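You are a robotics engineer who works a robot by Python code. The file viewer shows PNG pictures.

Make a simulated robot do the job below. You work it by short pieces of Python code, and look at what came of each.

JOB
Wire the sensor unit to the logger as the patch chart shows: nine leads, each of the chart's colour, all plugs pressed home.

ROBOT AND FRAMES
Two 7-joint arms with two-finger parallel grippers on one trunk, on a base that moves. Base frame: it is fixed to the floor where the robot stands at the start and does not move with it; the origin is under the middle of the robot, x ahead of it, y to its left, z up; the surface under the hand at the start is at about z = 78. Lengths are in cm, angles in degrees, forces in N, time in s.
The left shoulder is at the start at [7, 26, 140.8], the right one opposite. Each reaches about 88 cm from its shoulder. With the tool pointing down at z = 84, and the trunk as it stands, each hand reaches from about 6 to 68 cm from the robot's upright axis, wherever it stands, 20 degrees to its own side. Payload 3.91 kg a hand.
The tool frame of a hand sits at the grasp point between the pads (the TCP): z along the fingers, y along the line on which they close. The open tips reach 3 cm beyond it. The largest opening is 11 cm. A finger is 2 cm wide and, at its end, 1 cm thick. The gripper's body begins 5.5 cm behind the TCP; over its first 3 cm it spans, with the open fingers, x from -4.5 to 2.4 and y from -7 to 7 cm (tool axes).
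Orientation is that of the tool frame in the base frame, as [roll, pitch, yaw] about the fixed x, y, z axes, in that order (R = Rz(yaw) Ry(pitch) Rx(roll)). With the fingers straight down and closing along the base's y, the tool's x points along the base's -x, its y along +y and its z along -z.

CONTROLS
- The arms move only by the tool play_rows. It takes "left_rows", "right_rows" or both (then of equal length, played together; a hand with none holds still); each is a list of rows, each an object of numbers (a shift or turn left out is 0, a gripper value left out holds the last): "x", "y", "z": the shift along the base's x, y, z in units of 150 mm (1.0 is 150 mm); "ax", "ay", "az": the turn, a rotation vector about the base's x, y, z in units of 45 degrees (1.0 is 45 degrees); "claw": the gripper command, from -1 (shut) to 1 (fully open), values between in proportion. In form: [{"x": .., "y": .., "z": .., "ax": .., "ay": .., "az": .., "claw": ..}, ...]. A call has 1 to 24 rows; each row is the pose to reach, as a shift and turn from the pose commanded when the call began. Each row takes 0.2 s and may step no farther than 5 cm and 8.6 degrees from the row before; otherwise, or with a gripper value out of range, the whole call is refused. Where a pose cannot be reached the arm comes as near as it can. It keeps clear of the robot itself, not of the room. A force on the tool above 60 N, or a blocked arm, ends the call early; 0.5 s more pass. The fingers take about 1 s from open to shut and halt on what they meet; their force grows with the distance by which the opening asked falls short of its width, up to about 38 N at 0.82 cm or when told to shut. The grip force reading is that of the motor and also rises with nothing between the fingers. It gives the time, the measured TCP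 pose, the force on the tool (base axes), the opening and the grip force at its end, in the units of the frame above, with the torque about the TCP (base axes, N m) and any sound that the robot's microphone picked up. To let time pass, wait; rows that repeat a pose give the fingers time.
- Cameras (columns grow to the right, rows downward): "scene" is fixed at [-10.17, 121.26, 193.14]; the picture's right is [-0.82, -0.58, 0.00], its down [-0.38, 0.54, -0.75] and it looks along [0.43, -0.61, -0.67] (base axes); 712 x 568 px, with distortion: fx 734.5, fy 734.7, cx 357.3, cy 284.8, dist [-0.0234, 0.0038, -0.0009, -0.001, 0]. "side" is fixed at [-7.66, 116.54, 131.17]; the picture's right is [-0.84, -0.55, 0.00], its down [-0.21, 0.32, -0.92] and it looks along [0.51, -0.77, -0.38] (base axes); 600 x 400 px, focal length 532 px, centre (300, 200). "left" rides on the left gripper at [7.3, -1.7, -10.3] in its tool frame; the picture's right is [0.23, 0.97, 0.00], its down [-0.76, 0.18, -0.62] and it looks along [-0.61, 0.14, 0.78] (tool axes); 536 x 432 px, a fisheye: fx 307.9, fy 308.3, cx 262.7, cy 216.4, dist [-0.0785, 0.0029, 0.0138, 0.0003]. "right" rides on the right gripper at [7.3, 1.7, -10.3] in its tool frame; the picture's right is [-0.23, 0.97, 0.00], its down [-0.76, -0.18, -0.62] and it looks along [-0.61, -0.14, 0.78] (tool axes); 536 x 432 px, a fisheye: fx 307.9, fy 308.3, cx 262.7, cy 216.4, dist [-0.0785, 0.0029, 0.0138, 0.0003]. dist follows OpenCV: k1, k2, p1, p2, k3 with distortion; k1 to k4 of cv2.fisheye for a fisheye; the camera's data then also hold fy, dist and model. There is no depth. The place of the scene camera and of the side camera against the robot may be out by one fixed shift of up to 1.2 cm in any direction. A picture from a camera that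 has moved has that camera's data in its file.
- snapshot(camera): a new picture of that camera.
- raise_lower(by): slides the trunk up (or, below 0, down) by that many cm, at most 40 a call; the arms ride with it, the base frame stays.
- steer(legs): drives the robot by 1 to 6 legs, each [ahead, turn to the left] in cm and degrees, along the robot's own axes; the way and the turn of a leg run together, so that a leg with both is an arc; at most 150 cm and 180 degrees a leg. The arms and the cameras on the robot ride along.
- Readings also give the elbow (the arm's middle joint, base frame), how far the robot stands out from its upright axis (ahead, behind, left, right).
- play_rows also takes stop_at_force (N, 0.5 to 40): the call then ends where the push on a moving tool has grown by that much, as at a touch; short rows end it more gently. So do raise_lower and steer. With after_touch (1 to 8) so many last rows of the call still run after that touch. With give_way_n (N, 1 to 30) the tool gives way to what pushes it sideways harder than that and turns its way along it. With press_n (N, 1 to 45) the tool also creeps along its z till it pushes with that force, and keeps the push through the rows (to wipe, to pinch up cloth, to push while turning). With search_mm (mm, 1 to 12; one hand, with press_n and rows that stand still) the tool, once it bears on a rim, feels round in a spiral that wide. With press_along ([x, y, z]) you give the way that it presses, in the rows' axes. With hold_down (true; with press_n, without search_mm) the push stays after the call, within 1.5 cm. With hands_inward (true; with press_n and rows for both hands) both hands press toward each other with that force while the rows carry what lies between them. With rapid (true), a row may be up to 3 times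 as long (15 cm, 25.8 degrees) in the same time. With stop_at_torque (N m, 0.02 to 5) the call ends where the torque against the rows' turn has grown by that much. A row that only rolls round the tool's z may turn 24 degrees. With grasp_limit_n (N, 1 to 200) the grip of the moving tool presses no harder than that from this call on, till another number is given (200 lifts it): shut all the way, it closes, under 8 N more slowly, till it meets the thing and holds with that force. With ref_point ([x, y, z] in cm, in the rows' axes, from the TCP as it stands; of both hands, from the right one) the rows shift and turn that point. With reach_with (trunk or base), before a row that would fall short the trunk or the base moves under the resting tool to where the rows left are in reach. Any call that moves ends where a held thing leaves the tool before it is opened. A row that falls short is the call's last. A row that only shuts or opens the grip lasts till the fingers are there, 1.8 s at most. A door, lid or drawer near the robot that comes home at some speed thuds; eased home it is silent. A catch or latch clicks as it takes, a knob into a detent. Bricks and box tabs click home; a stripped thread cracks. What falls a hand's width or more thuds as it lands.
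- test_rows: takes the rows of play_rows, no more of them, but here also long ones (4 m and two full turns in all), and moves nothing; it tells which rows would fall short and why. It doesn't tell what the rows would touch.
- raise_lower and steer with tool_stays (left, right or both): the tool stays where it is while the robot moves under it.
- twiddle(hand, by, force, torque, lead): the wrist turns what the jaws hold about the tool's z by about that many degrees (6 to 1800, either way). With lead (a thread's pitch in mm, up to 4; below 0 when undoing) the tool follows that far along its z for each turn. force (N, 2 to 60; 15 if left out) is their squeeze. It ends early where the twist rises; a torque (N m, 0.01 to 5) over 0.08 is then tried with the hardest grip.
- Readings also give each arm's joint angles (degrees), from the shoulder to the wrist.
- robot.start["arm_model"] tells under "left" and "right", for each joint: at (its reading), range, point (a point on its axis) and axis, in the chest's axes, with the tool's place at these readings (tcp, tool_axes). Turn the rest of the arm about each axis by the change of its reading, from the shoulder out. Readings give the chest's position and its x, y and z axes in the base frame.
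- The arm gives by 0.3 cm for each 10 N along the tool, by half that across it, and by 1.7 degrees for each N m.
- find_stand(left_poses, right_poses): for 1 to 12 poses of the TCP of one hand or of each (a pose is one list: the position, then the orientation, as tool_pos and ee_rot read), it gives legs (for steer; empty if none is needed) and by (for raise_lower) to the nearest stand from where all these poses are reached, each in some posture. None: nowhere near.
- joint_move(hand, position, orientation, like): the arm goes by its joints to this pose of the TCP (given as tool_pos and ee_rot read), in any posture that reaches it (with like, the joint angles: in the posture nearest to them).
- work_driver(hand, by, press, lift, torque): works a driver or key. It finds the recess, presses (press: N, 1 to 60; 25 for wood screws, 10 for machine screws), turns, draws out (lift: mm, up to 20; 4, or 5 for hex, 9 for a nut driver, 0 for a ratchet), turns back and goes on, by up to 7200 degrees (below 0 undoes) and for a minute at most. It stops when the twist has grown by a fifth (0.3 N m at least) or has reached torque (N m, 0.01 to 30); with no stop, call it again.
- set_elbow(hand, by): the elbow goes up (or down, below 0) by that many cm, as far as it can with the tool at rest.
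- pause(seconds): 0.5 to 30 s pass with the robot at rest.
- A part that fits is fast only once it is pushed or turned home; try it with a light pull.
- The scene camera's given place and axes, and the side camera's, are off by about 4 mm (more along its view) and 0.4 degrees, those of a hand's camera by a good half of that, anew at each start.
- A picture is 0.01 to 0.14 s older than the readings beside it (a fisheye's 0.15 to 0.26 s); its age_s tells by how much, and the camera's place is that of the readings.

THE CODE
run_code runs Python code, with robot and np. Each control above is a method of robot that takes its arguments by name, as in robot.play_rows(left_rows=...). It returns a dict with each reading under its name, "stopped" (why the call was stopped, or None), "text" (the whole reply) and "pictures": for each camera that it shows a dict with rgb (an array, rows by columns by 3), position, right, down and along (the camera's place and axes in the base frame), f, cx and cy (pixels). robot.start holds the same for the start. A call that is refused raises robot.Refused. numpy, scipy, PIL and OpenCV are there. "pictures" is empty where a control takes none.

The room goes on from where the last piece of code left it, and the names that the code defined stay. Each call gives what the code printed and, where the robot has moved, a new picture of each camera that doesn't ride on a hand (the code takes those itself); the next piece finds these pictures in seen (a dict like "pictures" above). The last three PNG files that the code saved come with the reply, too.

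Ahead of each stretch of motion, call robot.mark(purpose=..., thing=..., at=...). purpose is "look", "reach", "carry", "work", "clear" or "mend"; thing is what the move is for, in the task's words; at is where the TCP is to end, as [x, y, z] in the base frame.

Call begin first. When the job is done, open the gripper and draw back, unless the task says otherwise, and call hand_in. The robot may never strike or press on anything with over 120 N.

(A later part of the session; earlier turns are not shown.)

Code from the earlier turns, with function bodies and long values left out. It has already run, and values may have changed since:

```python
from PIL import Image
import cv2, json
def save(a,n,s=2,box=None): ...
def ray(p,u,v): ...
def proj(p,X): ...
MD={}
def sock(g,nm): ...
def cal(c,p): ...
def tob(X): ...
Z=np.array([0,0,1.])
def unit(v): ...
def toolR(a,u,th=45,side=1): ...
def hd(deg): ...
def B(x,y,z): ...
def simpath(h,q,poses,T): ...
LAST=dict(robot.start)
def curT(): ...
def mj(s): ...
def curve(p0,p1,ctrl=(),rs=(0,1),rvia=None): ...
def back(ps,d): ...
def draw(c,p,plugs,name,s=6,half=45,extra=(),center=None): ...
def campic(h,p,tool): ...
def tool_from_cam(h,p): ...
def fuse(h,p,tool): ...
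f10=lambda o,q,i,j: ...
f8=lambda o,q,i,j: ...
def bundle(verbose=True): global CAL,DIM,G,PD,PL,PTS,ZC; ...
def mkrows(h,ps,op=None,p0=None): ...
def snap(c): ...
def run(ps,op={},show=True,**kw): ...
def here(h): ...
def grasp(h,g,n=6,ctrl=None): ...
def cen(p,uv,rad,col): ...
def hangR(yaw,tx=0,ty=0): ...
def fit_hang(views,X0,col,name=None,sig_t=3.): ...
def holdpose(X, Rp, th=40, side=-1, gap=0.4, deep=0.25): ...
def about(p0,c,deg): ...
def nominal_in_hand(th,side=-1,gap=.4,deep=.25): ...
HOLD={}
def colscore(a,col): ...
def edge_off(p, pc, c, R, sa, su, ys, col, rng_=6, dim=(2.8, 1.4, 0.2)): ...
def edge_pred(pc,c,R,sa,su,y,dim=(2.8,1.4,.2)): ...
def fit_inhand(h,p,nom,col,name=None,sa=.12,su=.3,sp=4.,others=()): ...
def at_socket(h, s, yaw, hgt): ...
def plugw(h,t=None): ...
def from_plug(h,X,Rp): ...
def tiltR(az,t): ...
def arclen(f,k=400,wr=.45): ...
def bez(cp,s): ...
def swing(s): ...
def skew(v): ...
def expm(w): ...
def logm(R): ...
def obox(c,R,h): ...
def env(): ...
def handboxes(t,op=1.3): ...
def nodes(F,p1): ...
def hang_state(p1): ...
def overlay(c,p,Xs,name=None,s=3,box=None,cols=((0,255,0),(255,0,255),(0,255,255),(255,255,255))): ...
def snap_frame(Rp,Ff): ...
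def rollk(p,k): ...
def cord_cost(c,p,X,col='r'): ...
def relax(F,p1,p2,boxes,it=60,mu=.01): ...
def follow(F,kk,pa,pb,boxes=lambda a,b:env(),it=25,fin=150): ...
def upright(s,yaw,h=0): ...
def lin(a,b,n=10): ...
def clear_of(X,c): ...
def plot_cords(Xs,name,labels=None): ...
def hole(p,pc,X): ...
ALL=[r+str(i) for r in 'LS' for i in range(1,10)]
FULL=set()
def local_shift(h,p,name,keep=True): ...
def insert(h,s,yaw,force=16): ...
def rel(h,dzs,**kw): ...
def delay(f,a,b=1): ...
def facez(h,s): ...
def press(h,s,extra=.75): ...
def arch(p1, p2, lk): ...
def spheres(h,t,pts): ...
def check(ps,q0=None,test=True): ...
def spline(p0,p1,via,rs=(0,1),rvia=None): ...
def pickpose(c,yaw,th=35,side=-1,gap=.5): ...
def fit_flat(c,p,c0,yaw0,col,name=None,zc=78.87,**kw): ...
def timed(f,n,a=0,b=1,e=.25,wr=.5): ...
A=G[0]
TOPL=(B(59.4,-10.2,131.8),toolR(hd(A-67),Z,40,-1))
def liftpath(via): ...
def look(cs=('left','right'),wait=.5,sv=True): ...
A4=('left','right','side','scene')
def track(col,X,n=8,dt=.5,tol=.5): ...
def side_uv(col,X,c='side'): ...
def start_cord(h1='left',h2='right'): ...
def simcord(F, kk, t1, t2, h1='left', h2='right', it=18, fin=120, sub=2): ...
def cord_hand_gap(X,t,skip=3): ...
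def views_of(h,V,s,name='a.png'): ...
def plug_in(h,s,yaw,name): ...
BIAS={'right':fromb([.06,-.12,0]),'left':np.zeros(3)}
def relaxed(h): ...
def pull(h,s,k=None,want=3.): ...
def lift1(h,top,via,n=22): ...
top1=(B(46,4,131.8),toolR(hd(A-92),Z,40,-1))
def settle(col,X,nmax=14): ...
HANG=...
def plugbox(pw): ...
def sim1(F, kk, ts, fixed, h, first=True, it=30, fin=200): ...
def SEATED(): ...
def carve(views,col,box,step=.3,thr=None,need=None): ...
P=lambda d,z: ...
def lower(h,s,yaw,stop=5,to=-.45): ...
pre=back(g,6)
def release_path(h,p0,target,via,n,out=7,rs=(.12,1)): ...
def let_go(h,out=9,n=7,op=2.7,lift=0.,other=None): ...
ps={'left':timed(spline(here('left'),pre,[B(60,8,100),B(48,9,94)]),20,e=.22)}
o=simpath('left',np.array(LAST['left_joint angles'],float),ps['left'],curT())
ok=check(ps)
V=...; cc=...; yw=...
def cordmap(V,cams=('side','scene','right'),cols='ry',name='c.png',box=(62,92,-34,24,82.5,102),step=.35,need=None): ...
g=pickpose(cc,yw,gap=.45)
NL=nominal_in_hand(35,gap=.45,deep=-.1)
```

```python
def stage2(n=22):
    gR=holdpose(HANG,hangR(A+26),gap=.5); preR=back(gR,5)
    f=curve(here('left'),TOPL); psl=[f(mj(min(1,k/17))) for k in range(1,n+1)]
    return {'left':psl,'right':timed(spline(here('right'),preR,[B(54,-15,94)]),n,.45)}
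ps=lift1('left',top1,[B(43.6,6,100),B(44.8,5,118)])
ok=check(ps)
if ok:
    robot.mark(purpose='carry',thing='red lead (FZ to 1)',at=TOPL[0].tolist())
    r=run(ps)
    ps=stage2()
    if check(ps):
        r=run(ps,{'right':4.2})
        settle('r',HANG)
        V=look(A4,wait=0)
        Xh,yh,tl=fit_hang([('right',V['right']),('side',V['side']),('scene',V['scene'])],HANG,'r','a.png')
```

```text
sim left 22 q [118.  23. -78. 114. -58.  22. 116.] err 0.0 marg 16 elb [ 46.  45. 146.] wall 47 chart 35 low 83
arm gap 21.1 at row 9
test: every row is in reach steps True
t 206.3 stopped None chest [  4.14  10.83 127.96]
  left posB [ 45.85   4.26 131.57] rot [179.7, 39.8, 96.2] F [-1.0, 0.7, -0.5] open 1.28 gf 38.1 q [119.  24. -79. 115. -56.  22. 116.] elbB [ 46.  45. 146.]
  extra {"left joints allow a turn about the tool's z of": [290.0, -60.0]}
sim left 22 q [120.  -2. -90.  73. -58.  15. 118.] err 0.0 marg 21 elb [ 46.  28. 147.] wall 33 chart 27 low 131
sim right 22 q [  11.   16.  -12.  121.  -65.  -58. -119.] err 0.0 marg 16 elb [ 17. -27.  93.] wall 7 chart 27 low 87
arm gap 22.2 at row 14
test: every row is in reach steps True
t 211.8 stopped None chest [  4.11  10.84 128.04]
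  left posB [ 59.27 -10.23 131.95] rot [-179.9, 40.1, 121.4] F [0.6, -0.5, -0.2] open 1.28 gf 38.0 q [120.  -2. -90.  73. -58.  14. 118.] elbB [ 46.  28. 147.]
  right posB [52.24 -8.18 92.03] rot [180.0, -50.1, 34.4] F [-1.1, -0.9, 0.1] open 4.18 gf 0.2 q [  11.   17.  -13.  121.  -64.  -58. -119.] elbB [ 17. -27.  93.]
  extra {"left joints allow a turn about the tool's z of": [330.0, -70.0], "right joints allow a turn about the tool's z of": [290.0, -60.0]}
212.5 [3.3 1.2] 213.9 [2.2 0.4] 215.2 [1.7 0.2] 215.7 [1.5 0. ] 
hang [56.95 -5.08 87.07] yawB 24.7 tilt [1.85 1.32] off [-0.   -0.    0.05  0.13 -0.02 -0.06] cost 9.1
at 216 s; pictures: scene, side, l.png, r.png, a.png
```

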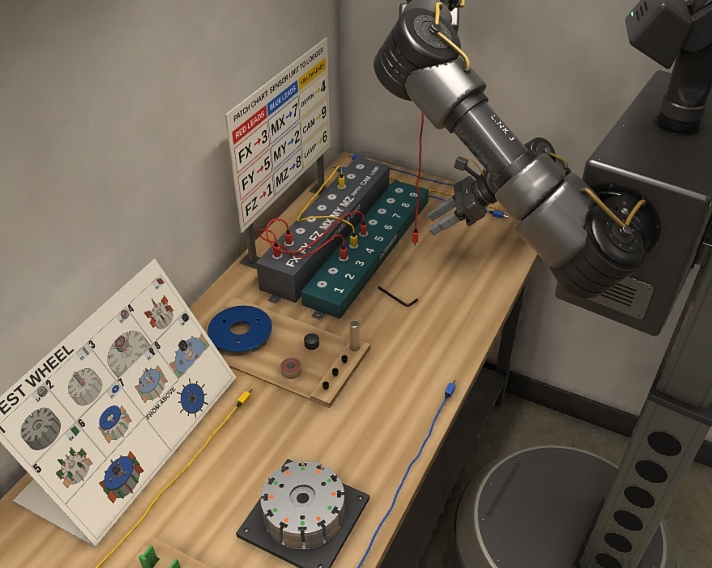

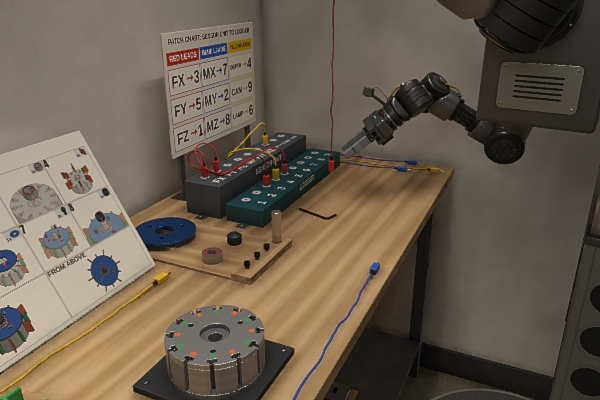

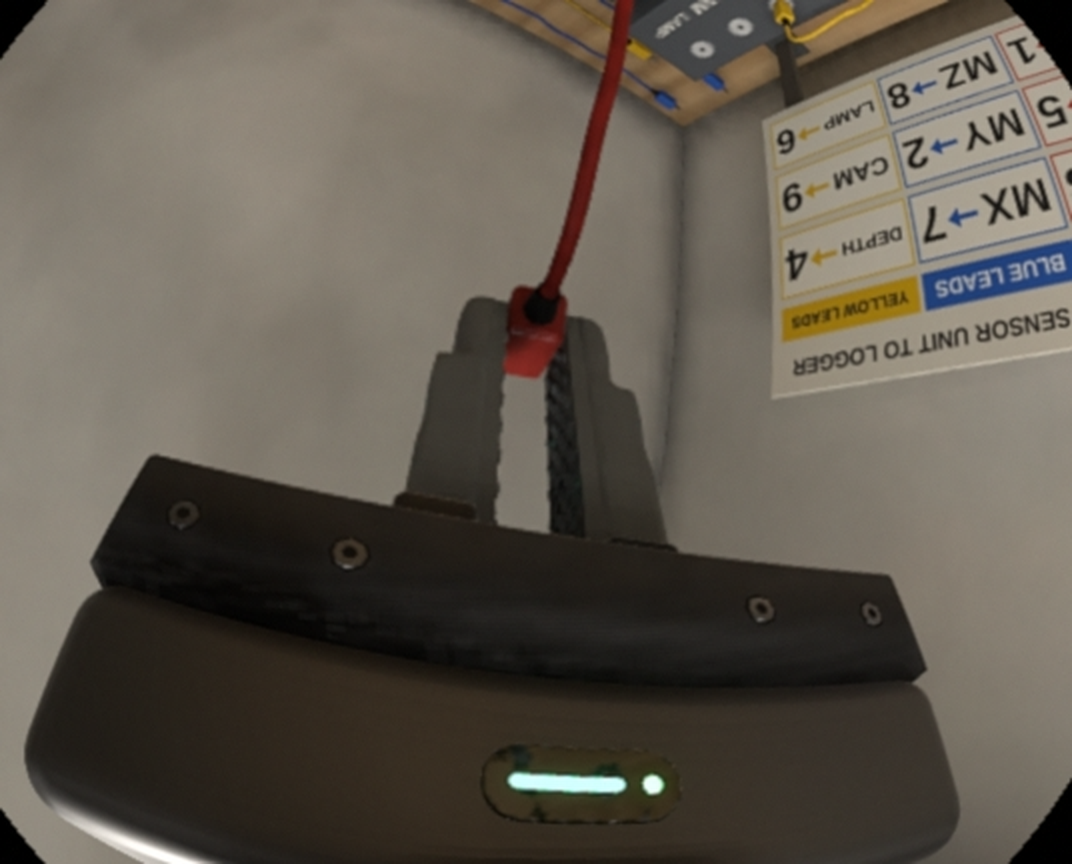

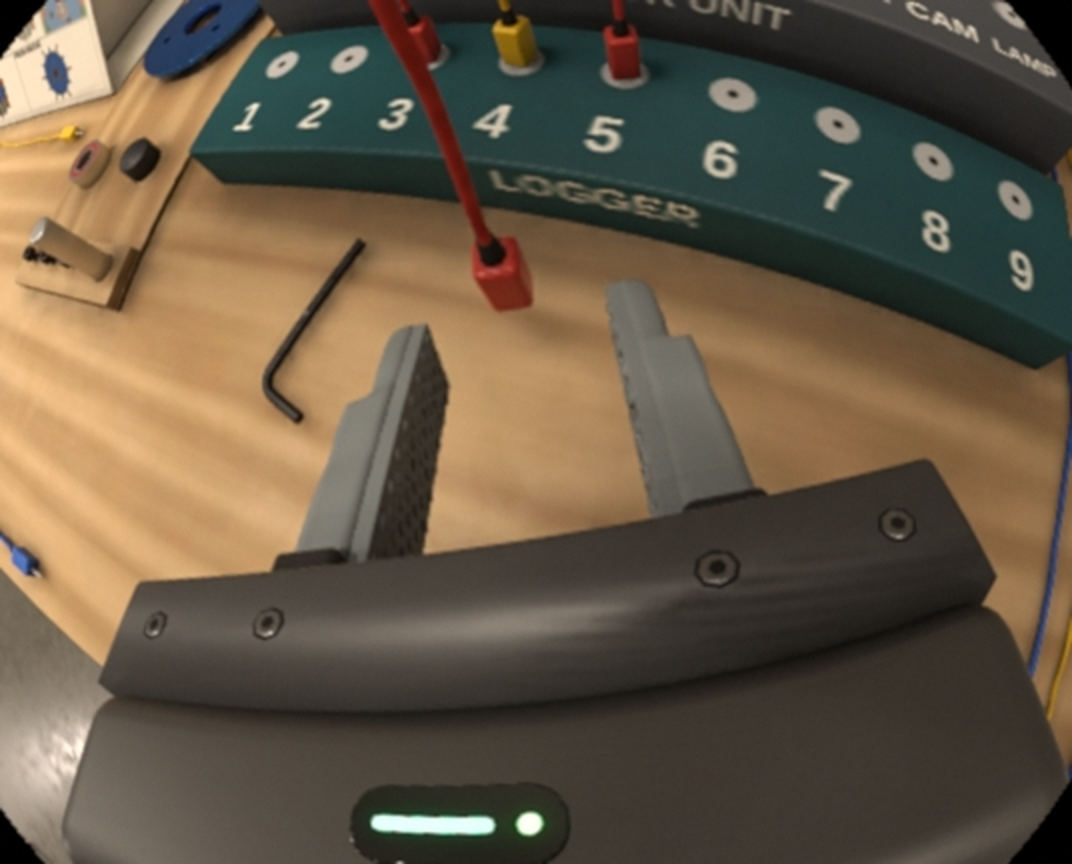

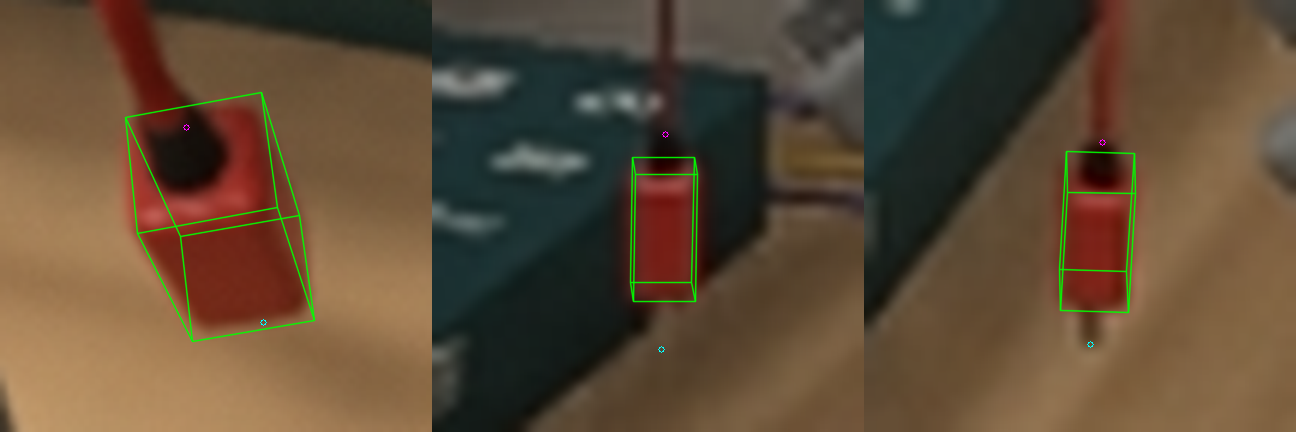

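```python
def take_hanging(h,V,Xh,yh,what,push=.15):
    pc=cal(h,V[h]); X=Xh+push*unit(Xh-pc['position']); g=holdpose(X,hangR(yh),gap=.5)
    robot.mark(purpose='reach',thing=what,at=g[0].tolist())
    return grasp(h,g,5,ctrl=[])
r=take_hanging('right',V,Xh,yh,'red lead (FZ to 1), second plug')
NR=nominal_in_hand(40,gap=.5); HOLD['right']=NR
V=look(A4,wait=0)
HOLD['right']=fit_inhand('right',V['right'],NR,'r','a.png',sp=2.)
HOLD['left']=fit_inhand('left',V['left'],NL,'r','b.png',sp=.5,sa=.2,su=.1)
```

```text
t 218.0 stopped None chest [  4.13  10.85 128.04]
  right posB [55.21 -5.83 88.41] rot [-179.9, -50.0, 33.0] F [-0.6, 0.2, 0.0] open 1.27 gf 37.8 q [   9.   11.  -16.  112.  -44.  -58. -141.] elbB [ 16. -23.  91.]
  extra {'left_mean force': [-0.1, -0.13, -0.2], 'right_mean force': [-0.06, 0.13, -0.33], "right joints allow a turn about the tool's z of": [70.0, -70.0]}
inhand right da,du,pitch [0.02 0.01 1.57] res px [-0.1 -0.2  0.4 -0.1  0.  -0.2 -0.1  3.4] [-1, -1, -1, 1, 1, 1, 1, 1]
inhand left da,du,pitch [ 0.33 -0.24  0.7 ] res px [0.5 0.3 0.  0.2 0.1 0.3 0.1 0.2] [-1, -1, -1, 1, 1, 1, 1, 1]
at 218 s; pictures: scene, side, r.png, a.png, b.png
```

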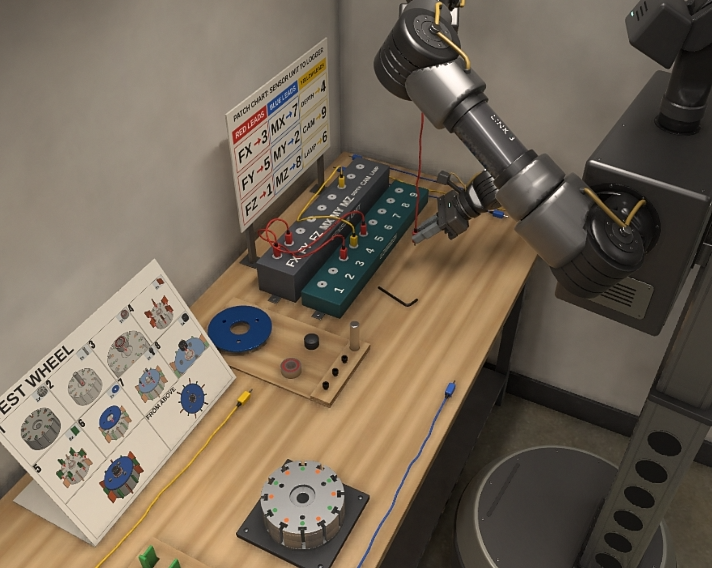

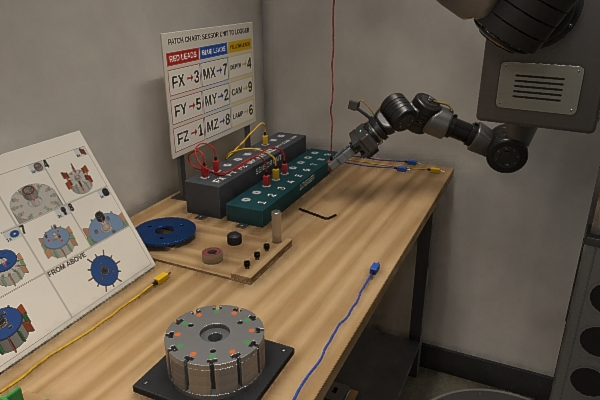

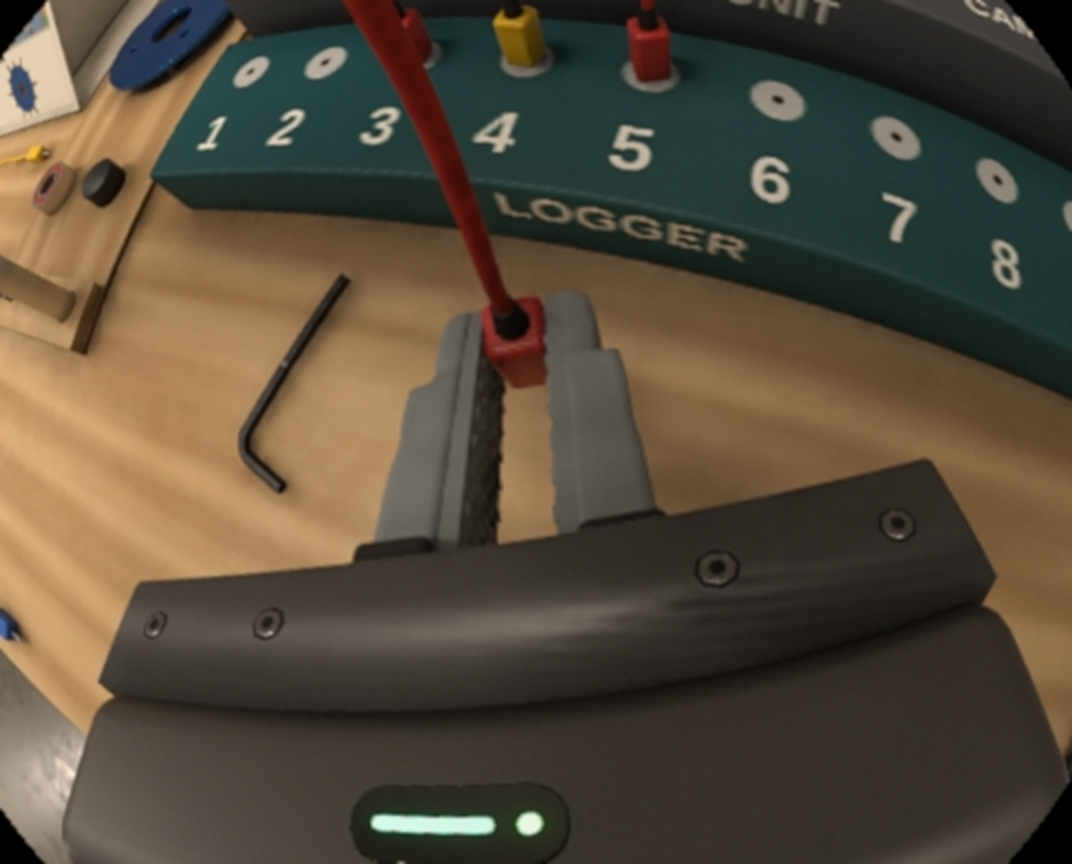

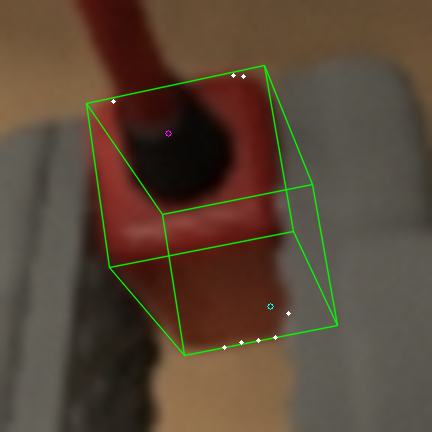

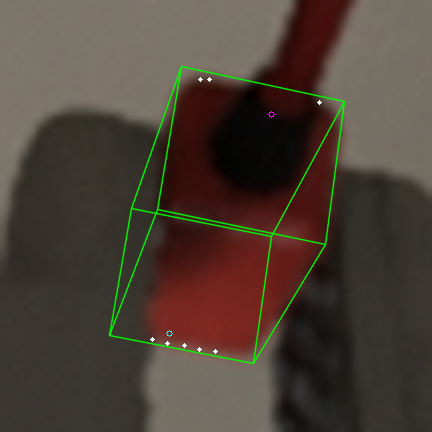

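```python
HOLD['left']=NL
def first_leg(h,name,yaw,ml,via,n=16,hov=3.3):
    o='left' if h=='right' else 'right'
    t=at_socket(h,sock(G,name),yaw,hov)
    return {h:timed(spline(here(h),t,via),n,e=.28),o:timed(curve(here(o),ml),n,e=.28)}
ml=(B(69,3,123),toolR(hd(A-75),Z,40,-1))
F0,kk=start_cord()
res_={}
for YR in(14,24,34):
    ps=first_leg('right','S3',YR,ml,[B(63,-3,96),B(73,1.5,97.5)])
    print(YR,check(ps))
    F1,X1=simcord(F0,kk,ps['left'][1::2],ps['right'][1::2])
    res_[YR]=(F1,X1,check.q)
```

```text
sim left 16 q [110.  14. -97.  74. -51.  22.  95.] err 0.0 marg 21 elb [ 50.  39. 141.] wall 33 chart 17 low 124
sim right 16 q [  51.   -5.  -40.   51.  -16.  -47. -141.] err 0.0 marg 18 elb [ 39. -14. 106.] wall 17 chart 8 low 85
arm gap 8.5 at row 11
test: every row is in reach steps True
14 True
sim left 16 q [110.  14. -97.  74. -51.  22.  95.] err 0.0 marg 21 elb [ 50.  39. 141.] wall 33 chart 17 low 124
sim right 16 q [  52.   -4.  -33.   48.  -25.  -41. -149.] err 0.0 marg 19 elb [ 40. -14. 107.] wall 17 chart 8 low 86
arm gap 8.5 at row 11
test: every row is in reach steps True
24 True
sim left 16 q [110.  14. -97.  74. -51.  22.  95.] err 0.0 marg 21 elb [ 50.  39. 141.] wall 33 chart 17 low 124
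sim right 16 q [  55.   -5.  -27.   40.  -35.  -35. -156.] err 0.0 marg 16 elb [ 41. -15. 109.] wall 17 chart 8 low 86
arm gap 8.7 at row 10
test: every row is in reach steps True
34 True
at 218 s; pictures: scene, side
```

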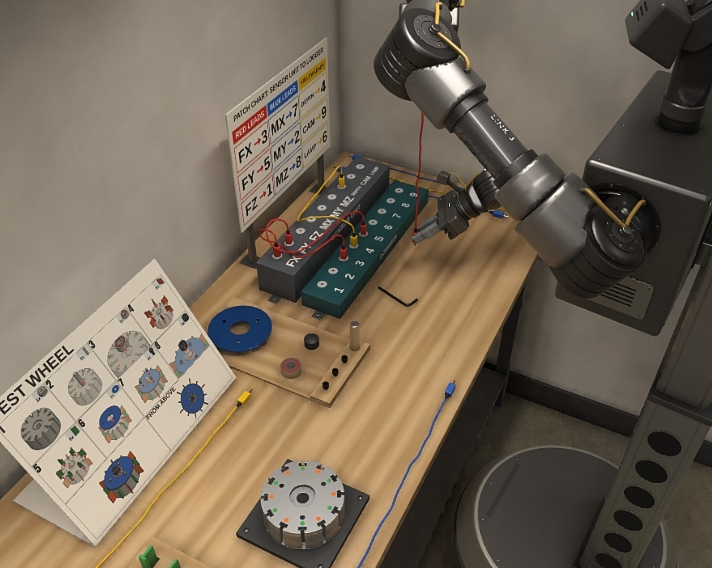

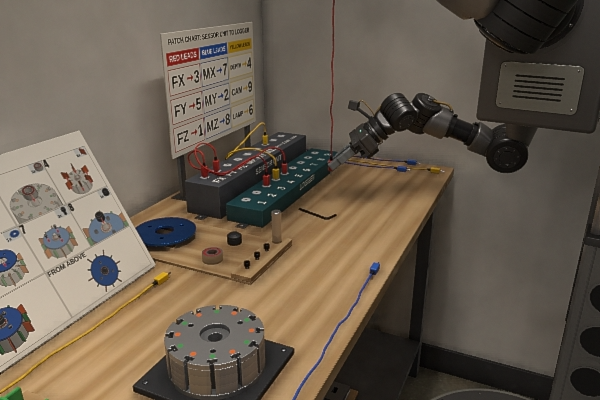

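```python
import time
def sim_second(F1,kk,h,start,first_name,YF,name,YS,via,rs=(0,1),first=True,n=10):
    t=at_socket(h,sock(G,name),YS,3.3); f=arclen(spline(start,t,via,rs=rs),200,.5); ts=[f(k/n) for k in range(n+1)]
    fixed=upright(sock(G,first_name),YF)
    F,X=sim1(F1,kk,ts,fixed,h,first,it=20,fin=120)
    F2,X2=sim1(F,kk,[t,at_socket(h,sock(G,name),YS,0)],fixed,h,first,it=20,fin=60)
    Fe=relax(F2,upright(sock(G,name),YS),rollk(fixed,kk),env()+SEATED(),200) if first else relax(F2,fixed,rollk(upright(sock(G,name),YS),kk),env()+SEATED(),200)
    Xe=nodes(Fe,upright(sock(G,name),YS) if first else fixed)
    return X,Xe
def empties(X,skip):
    out={}
    for n in ALL:
        if n in FULL or n in skip: continue
        c=sock(G,n); d=np.linalg.norm((X-c)[:,:2],axis=1); i=d.argmin()
        if d[i]<2.5: out[n]=(round(d[i],1),round(X[i,2]-c[2],1))
    return out
t0=time.time(); Xs=[];lab=[]
for YR in(14,34):
    for YS in(-35,-10,15):
        X,Xe=sim_second(res_[YR][0],kk,'left',ml,'S3',YR,'L1',YS,[B(66,12,106)])
        print(YR,YS,'hover clear %.1f'%clear_of(X[4:],sock(G,'L1')+Z*3.3),empties(Xe,('S3','L1'))); Xs.append(Xe); lab.append((YR,YS))
plot_cords(Xs,'c.png',lab); print(time.time()-t0)
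```

```text
14 -35 hover clear 99.0 {}
14 -10 hover clear 99.0 {}
14 15 hover clear 99.0 {}
34 -35 hover clear 99.0 {}
34 -10 hover clear 99.0 {}
34 15 hover clear 99.0 {}
4.5031046867370605
at 218 s; pictures: c.png
```

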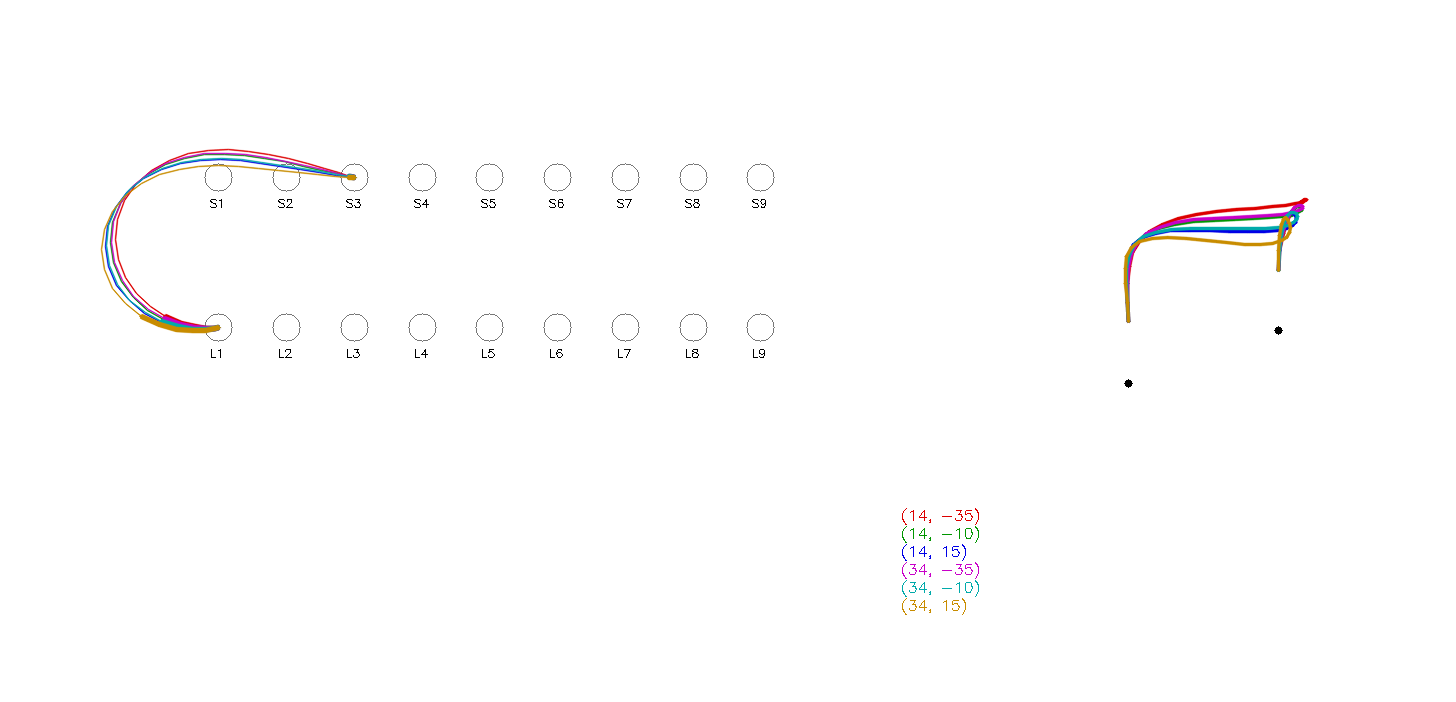

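```python
YR=20
ps=first_leg('right','S3',YR,ml,[B(63,-3,96),B(73,1.5,97.5)])
if check(ps):
    robot.mark(purpose='carry',thing='red lead plug to sensor socket FZ',at=at_socket('right',sock(G,'S3'),YR,0)[0].tolist())
    r=run(ps)
    V=look(A4)
    HOLD['right']=fit_inhand('right',V['right'],NR,'r',sp=.5)
    s=local_shift('right',V['right'],'S3')+BIAS['right']; print(facez('right',s)); views_of('right',V,s)
```

```text
sim left 16 q [110.  14. -97.  74. -51.  22.  95.] err 0.0 marg 21 elb [ 50.  39. 141.] wall 33 chart 17 low 124
sim right 16 q [  51.   -5.  -36.   50.  -21.  -44. -146.] err 0.0 marg 18 elb [ 40. -14. 107.] wall 17 chart 8 low 85
arm gap 8.5 at row 11
test: every row is in reach steps True
t 221.7 stopped None chest [  4.2   10.81 127.82]
  right posB [80.37  4.04 93.19] rot [179.6, -48.3, 29.0] F [-0.1, 0.3, -0.5] open 1.27 gf 38.0 q [  52.   -4.  -37.   51.  -23.  -44. -143.] elbB [ 40. -15. 106.]
  left posB [ 69.05   2.91 122.78] rot [-179.9, 39.9, 113.3] F [0.2, 0.3, -0.2] open 1.28 gf 38.2 q [110.  14. -98.  74. -51.  22.  95.] elbB [ 50.  38. 140.]
  extra {"left joints allow a turn about the tool's z of": [300.0, -90.0], "right joints allow a turn about the tool's z of": [70.0, -130.0]}
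inhand right da,du,pitch [ 0.23 -0.08  0.76] res px [ 0.2  0.8 -0.1 -0.  -0.2  1.1  2.4] [-1, -1, 1, 1, 1, 1, 1]
local S3 [-0.02  0.04 -0.01] [('S4', [-0.0, -0.1]), ('S5', [0.1, 0.0]), ('S6', [0.1, 0.1])]
[-0.12  0.04  3.15]
at 222 s; pictures: scene, side, l.png, r.png, a.png
```

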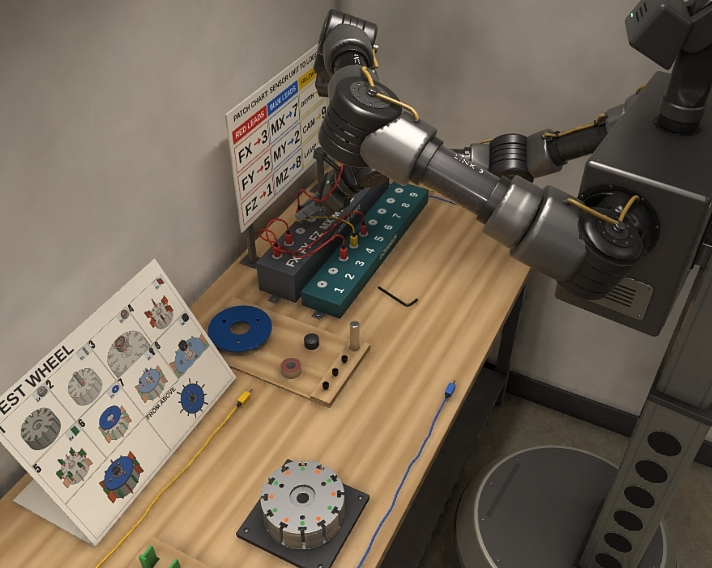

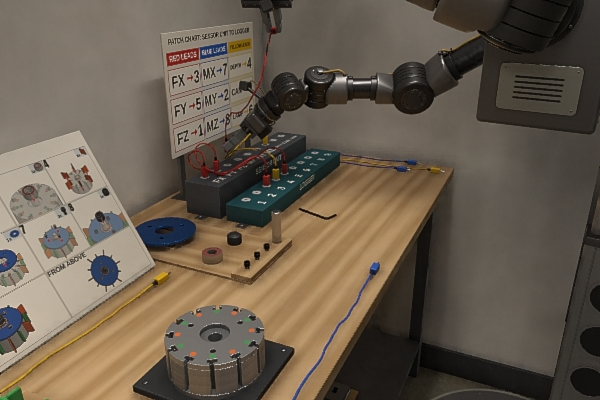

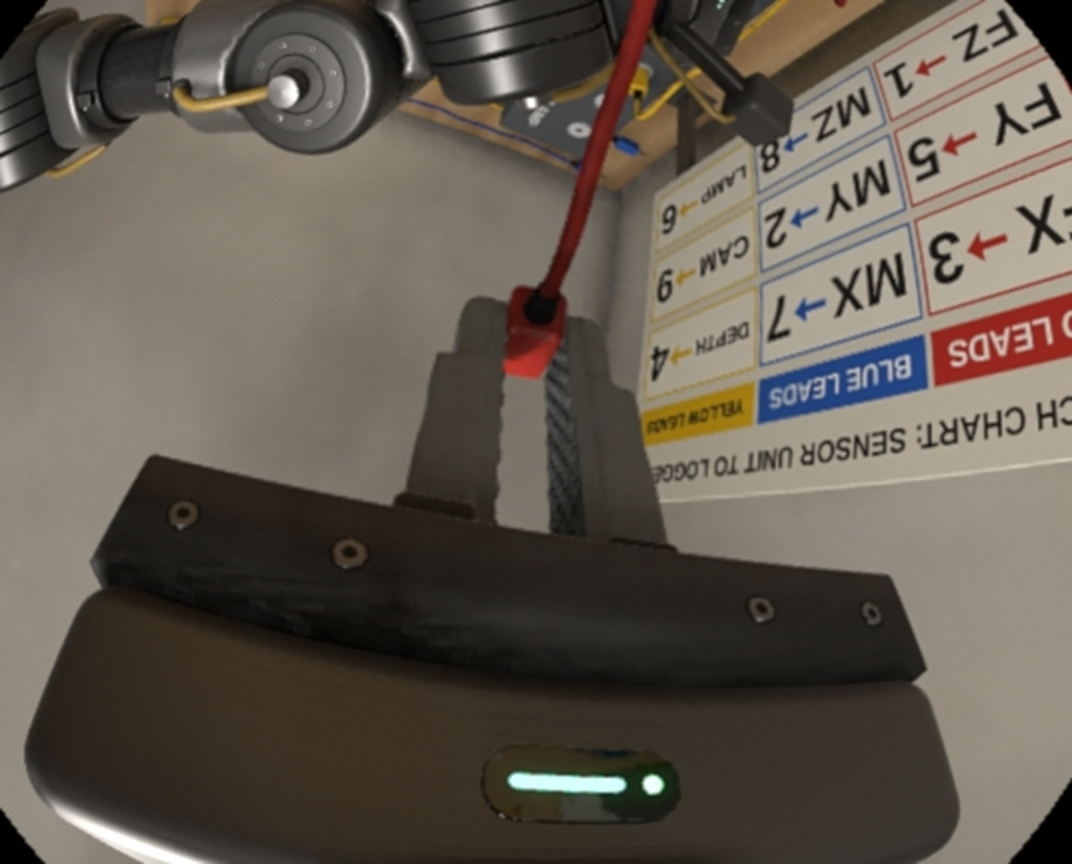

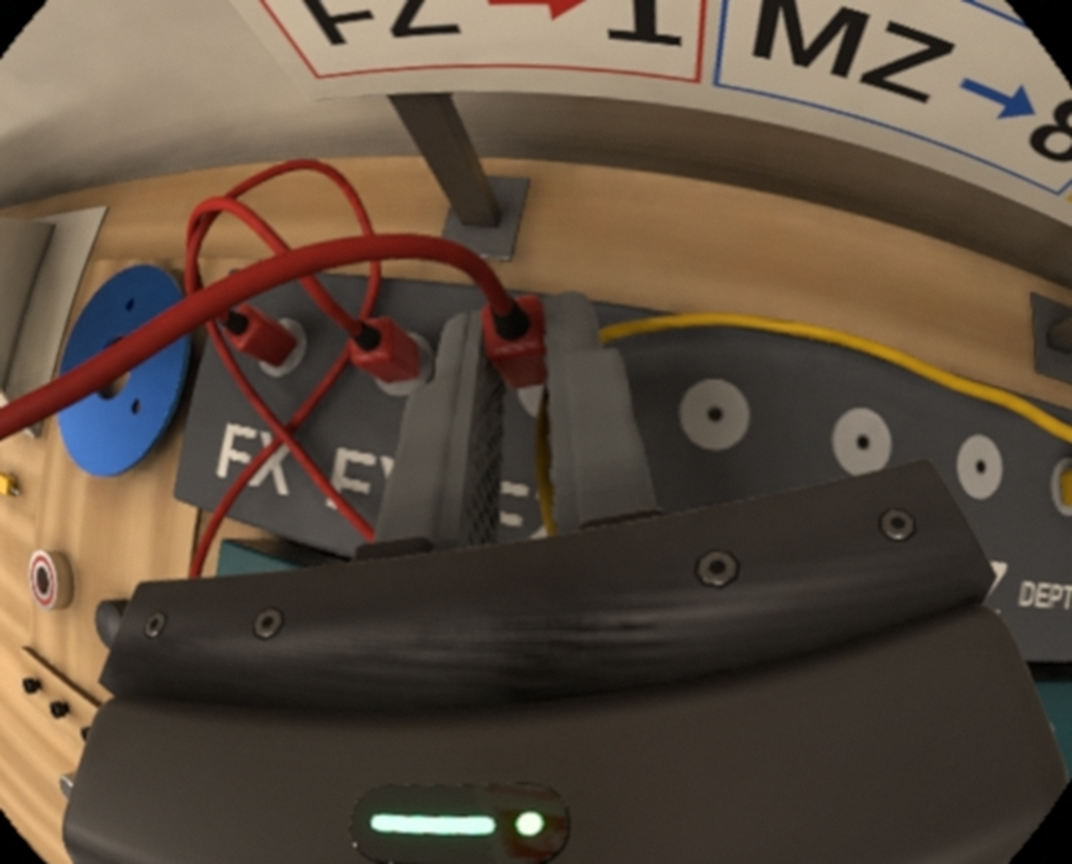

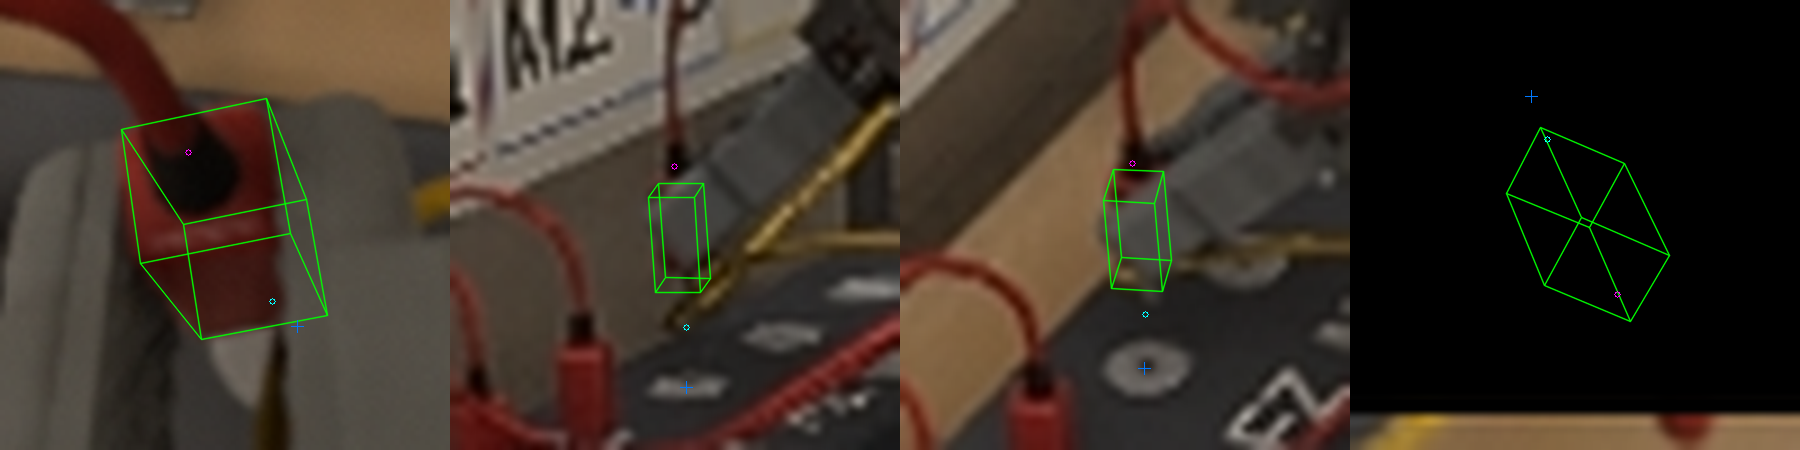

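```python
def crops(V,X,cams=(('side',14,32),('scene',14,32)),name='a.png',plugs=None):
    Image.fromarray(np.hstack([draw(c,V[c],plugs or [],None,sc,hf,[X],center=X) for c,sc,hf in cams])).save(name)
crops(V,s+Z*2)
Image.fromarray(draw('right',V['right'],[plugw('right')],None,7,70,[s],center=s)).save('b.png')
P=carve([(c,V[c]) for c in('side','scene')],'y',(72,90,-6,8,86,94),.2,thr=.07)
print(len(P))
for x in np.arange(72,90,1.):
    k=(P[:,0]>=x)&(P[:,0]<x+1)
    if k.any(): print(x,k.sum(),P[k].min(0)[1:],P[k].max(0)[1:])
```

```text
227
72.0 101 [-3.8 86. ] [ 0.2 89. ]
73.0 20 [-4.2 86. ] [-1.8 88.2]
82.0 18 [ 3.6 92.8] [ 5.  93.8]
83.0 5 [ 2.4 89. ] [ 7.8 93.2]
84.0 46 [ 0.8 88.2] [ 7.8 92.8]
85.0 30 [-1.  87.6] [ 6.2 92.2]
86.0 6 [-1.6 91. ] [-1.  91.4]
87.0 1 [-4.  86.2] [-4.  86.2]
at 222 s; pictures: a.png, b.png
```

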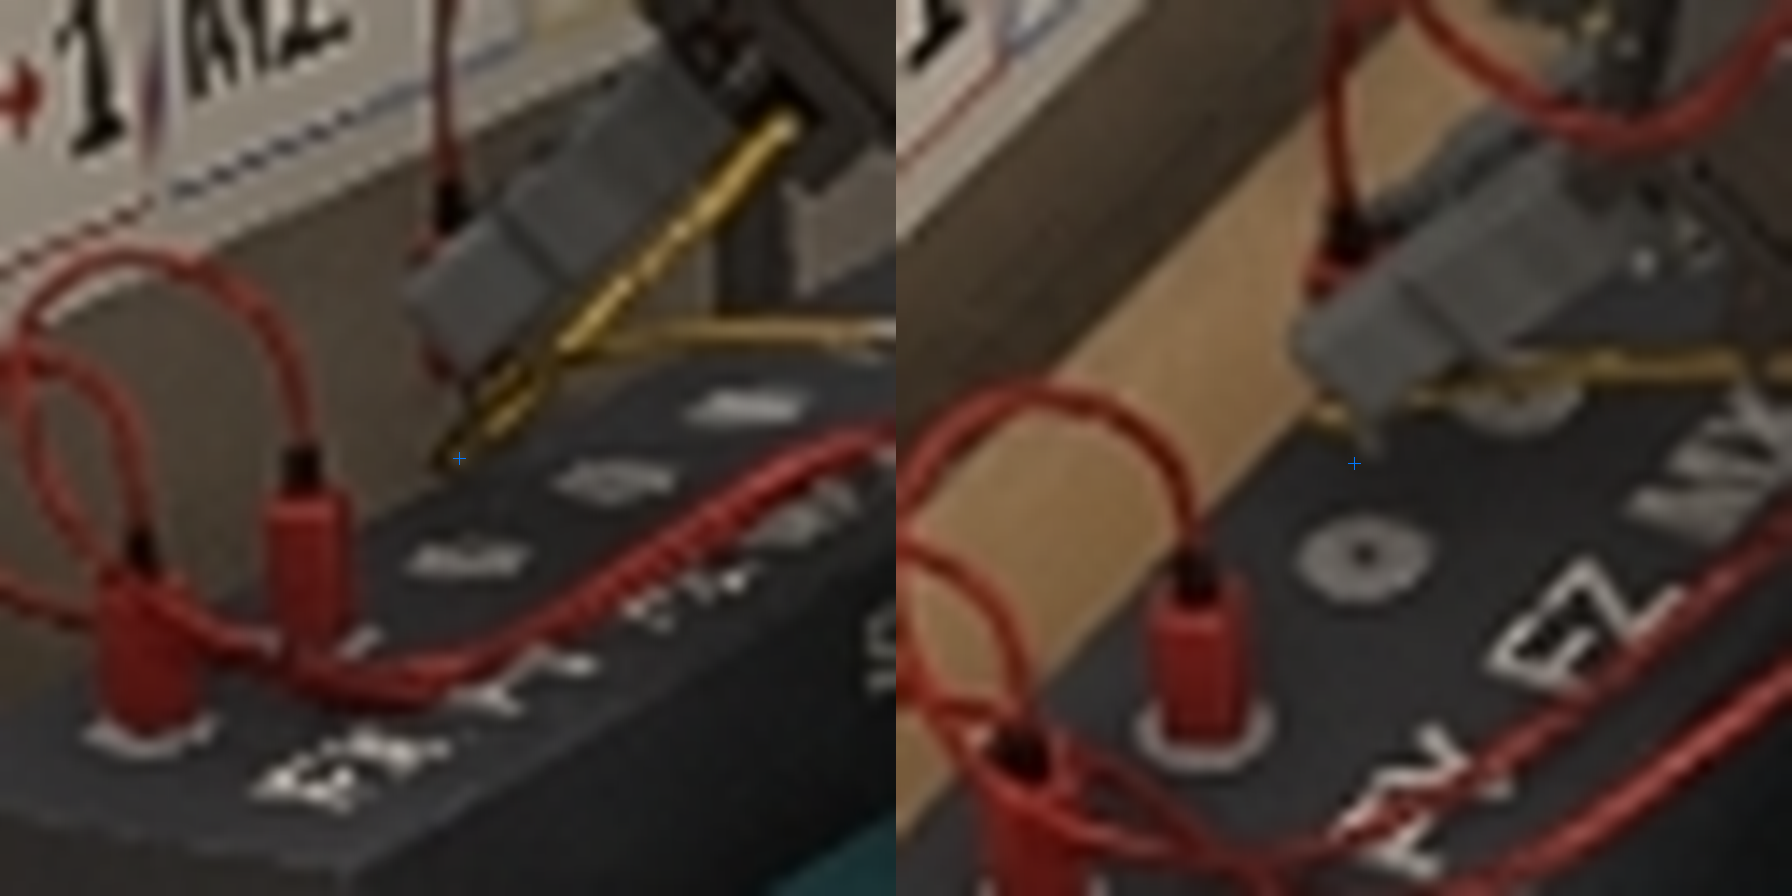

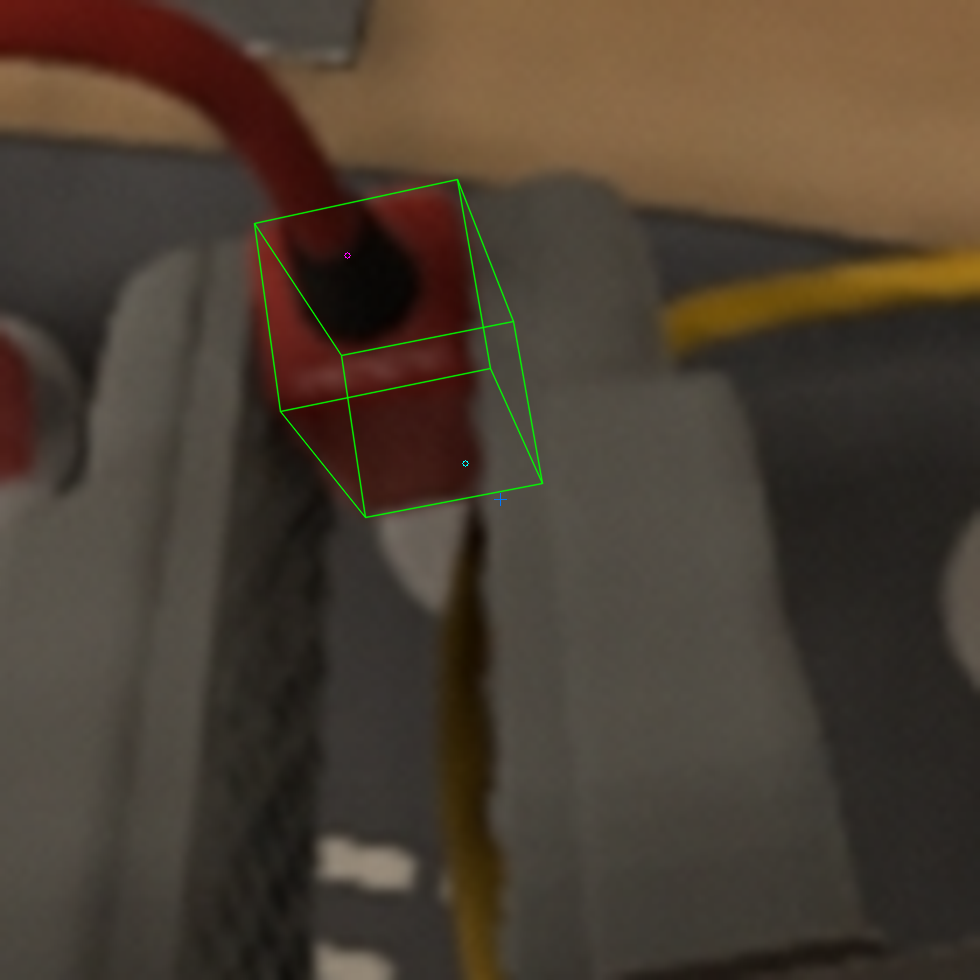

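```python
def uncrop(c,p,X,sc,hf,pts,xoff=0):
    u,v=proj(cal(c,p),X); return (np.array(pts,float)-[xoff,0]+.5)/sc-.5+[int(u)-hf,int(v)-hf]
def dcurve(q,C):
    a,b=C[:-1],C[1:]; t=np.clip(((q-a)*(b-a)).sum(1)/((b-a)**2).sum(1),0,1); return np.linalg.norm(a+t[:,None]*(b-a)-q,axis=1).min()
Cs=uncrop('scene',V['scene'],s+2*Z,14,32,[(1320,412),(1345,425),(1410,400),(1480,385),(1550,370),(1650,368),(1790,370)],896)
Cd=uncrop('side',V['side'],s+2*Z,14,32,[(445,455),(490,390),(560,355),(620,340),(720,330),(890,335)])
pr=cal('right',V['right']); t=here('right'); pw=plugw('right')
for q in uncrop('right',V['right'],s,7,70,[(490,500),(480,550),(465,650),(468,780),(480,950),(680,325),(800,295)]):
    d=ray(pr,*q); d=d[1] if isinstance(d,tuple) else d
    o=[]
    for c,C in(('scene',Cs),('side',Cd)):
        ds=np.arange(10,22,.05); e=[dcurve(proj(cal(c,V[c]),pr['position']+unit(d)*k),C) for k in ds]; X=pr['position']+unit(d)*ds[np.argmin(e)]
        o.append((tob(X).round(1),round(min(e),1),round((X-s)@hd(A+YR),1),round((X-s)@hd(A+YR-90),2)))
    print(o)
```

```text
[(array([81.7,  4.3, 89.7]), np.float64(0.1), np.float64(-0.8), np.float64(0.2)), (array([81.6,  4.3, 89.9]), np.float64(0.0), np.float64(-0.9), np.float64(0.22))]
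[(array([81.2,  4.3, 90. ]), np.float64(0.0), np.float64(-1.2), np.float64(0.09)), (array([81.2,  4.2, 90.2]), np.float64(0.0), np.float64(-1.3), np.float64(0.11))]
[(array([80.4,  4.2, 90.4]), np.float64(0.0), np.float64(-2.0), np.float64(-0.09)), (array([80.4,  4.1, 90.6]), np.float64(0.0), np.float64(-2.1), np.float64(-0.06))]
[(array([79.5,  3.9, 90.7]), np.float64(0.1), np.float64(-3.0), np.float64(-0.17)), (array([79.5,  3.9, 90.9]), np.float64(0.1), np.float64(-3.0), np.float64(-0.15))]
[(array([78.4,  3.6, 91. ]), np.float64(0.0), np.float64(-4.2), np.float64(-0.22)), (array([78.4,  3.5, 91.1]), np.float64(0.0), np.float64(-4.2), np.float64(-0.22))]
[(array([83.8,  3.3, 88.1]), np.float64(0.1), np.float64(0.8), np.float64(1.87)), (array([83.8,  3.3, 88. ]), np.float64(0.5), np.float64(0.8), np.float64(1.88))]
[(array([84.5,  2.4, 87.2]), np.float64(0.0), np.float64(1.2), np.float64(2.99)), (array([84.4,  2.4, 87.6]), np.float64(0.3), np.float64(1.0), np.float64(2.96))]
at 222 s; pictures: none, as the robot has not moved
```

```python
Cs0=(np.array([(352,424),(390,414),(430,408),(500,400),(560,405),(610,420),(660,450),(685,500)],float)+.5)/6-.5+[240,150]
Cd0=(np.array([(335,292),(352,268),(380,248),(420,235),(480,232),(550,245),(600,270),(630,310)],float)+.5)/6-.5+[170,110]
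psn=cal('scene',V['scene']); psd=cal('side',V['side'])
for q in Cs0:
    o,d=ray(psn,*q); ds=np.arange(140,180,.05); e=[dcurve(proj(psd,o+d*k),Cd0) for k in ds]; X=o+d*ds[np.argmin(e)]
    print(tob(X).round(1),round(min(e),1),'head %.1f lat %.2f'%((X-s)@hd(A+YR),(X-s)@hd(A+YR-90)))
print(tob(here('right')[0]),HOLD['right'][0])
```

```text
[84.   2.6 87.5] 0.0 head 0.8 lat 2.61
[81.3  4.  89.8] 0.0 head -1.3 lat 0.41
[79.5  4.  90.8] 0.0 head -3.0 lat -0.28
[77.1  2.6 91. ] 0.0 head -5.7 lat 0.27
[75.2  1.3 90.6] 0.0 head -7.9 lat 0.79
[73.4  0.6 90. ] 0.0 head -9.9 lat 0.88
[71.8 -0.5 88.3] 0.0 head -11.8 lat 1.32
[69.4  1.9 88.4] 0.9 head -13.1 lat -1.73
[80.38  4.15 93.16] [-0.22  0.    2.89]
at 222 s; pictures: none, as the robot has not moved
```

```python
def side_in(h,s,yaw,dirn,wp,stop=5):
    # wp: (offset along dirn, face height)
    ps=[at_socket(h,s+dirn*d,yaw,z) for d,z in wp]
    r=run({h:ps},show=False,stop_at_force=stop); print(r['stopped'],facez(h,s),r[h+'_contact_force']); return r
robot.mark(purpose='carry',thing='red lead plug to sensor socket FZ',at=at_socket('right',s,YR,1.6)[0].tolist())
r=side_in('right',s,YR,hd(A+YR+90),[(.6,3.5),(1.5,3.5),(2.2,3.0),(2.3,2.2),(2.1,1.6),(1.5,1.45),(.8,1.45),(.25,1.5),(0,1.55)])
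V=look(A4)
crops(V,s+Z*2); Image.fromarray(draw('right',V['right'],[plugw('right')],None,7,70,[s],center=s)).save('b.png')
print(fit_inhand('right',V['right'],NR,'r',sp=.5)[0],HOLD['right'][0])
s2=local_shift('right',V['right'],'S3')+BIAS['right']; print(tob(s2),tob(s),facez('right',s2))
```

```text
None [0.07 0.01 1.57] [-0.4, 0.6, 0.2]
inhand right da,du,pitch [0.07 0.   0.25] res px [ 0.4 -0.3  0.3  0.7  0.6 -1.2 -1.5  3. ] [-1, -1, -1, 1, 1, 1, 1, 1]
[-0.15  0.    2.72] [-0.22  0.    2.89]
local S3 [-0.03  0.02  0.01] [('S4', [0.1, -0.0]), ('S5', [-0.1, -0.0]), ('S6', [-0.3, -0.0])]
[82.36  4.77 86.55] [82.37  4.78 86.53] [ 0.09 -0.03  1.61]
at 226 s; pictures: scene, side, r.png, a.png, b.png
```

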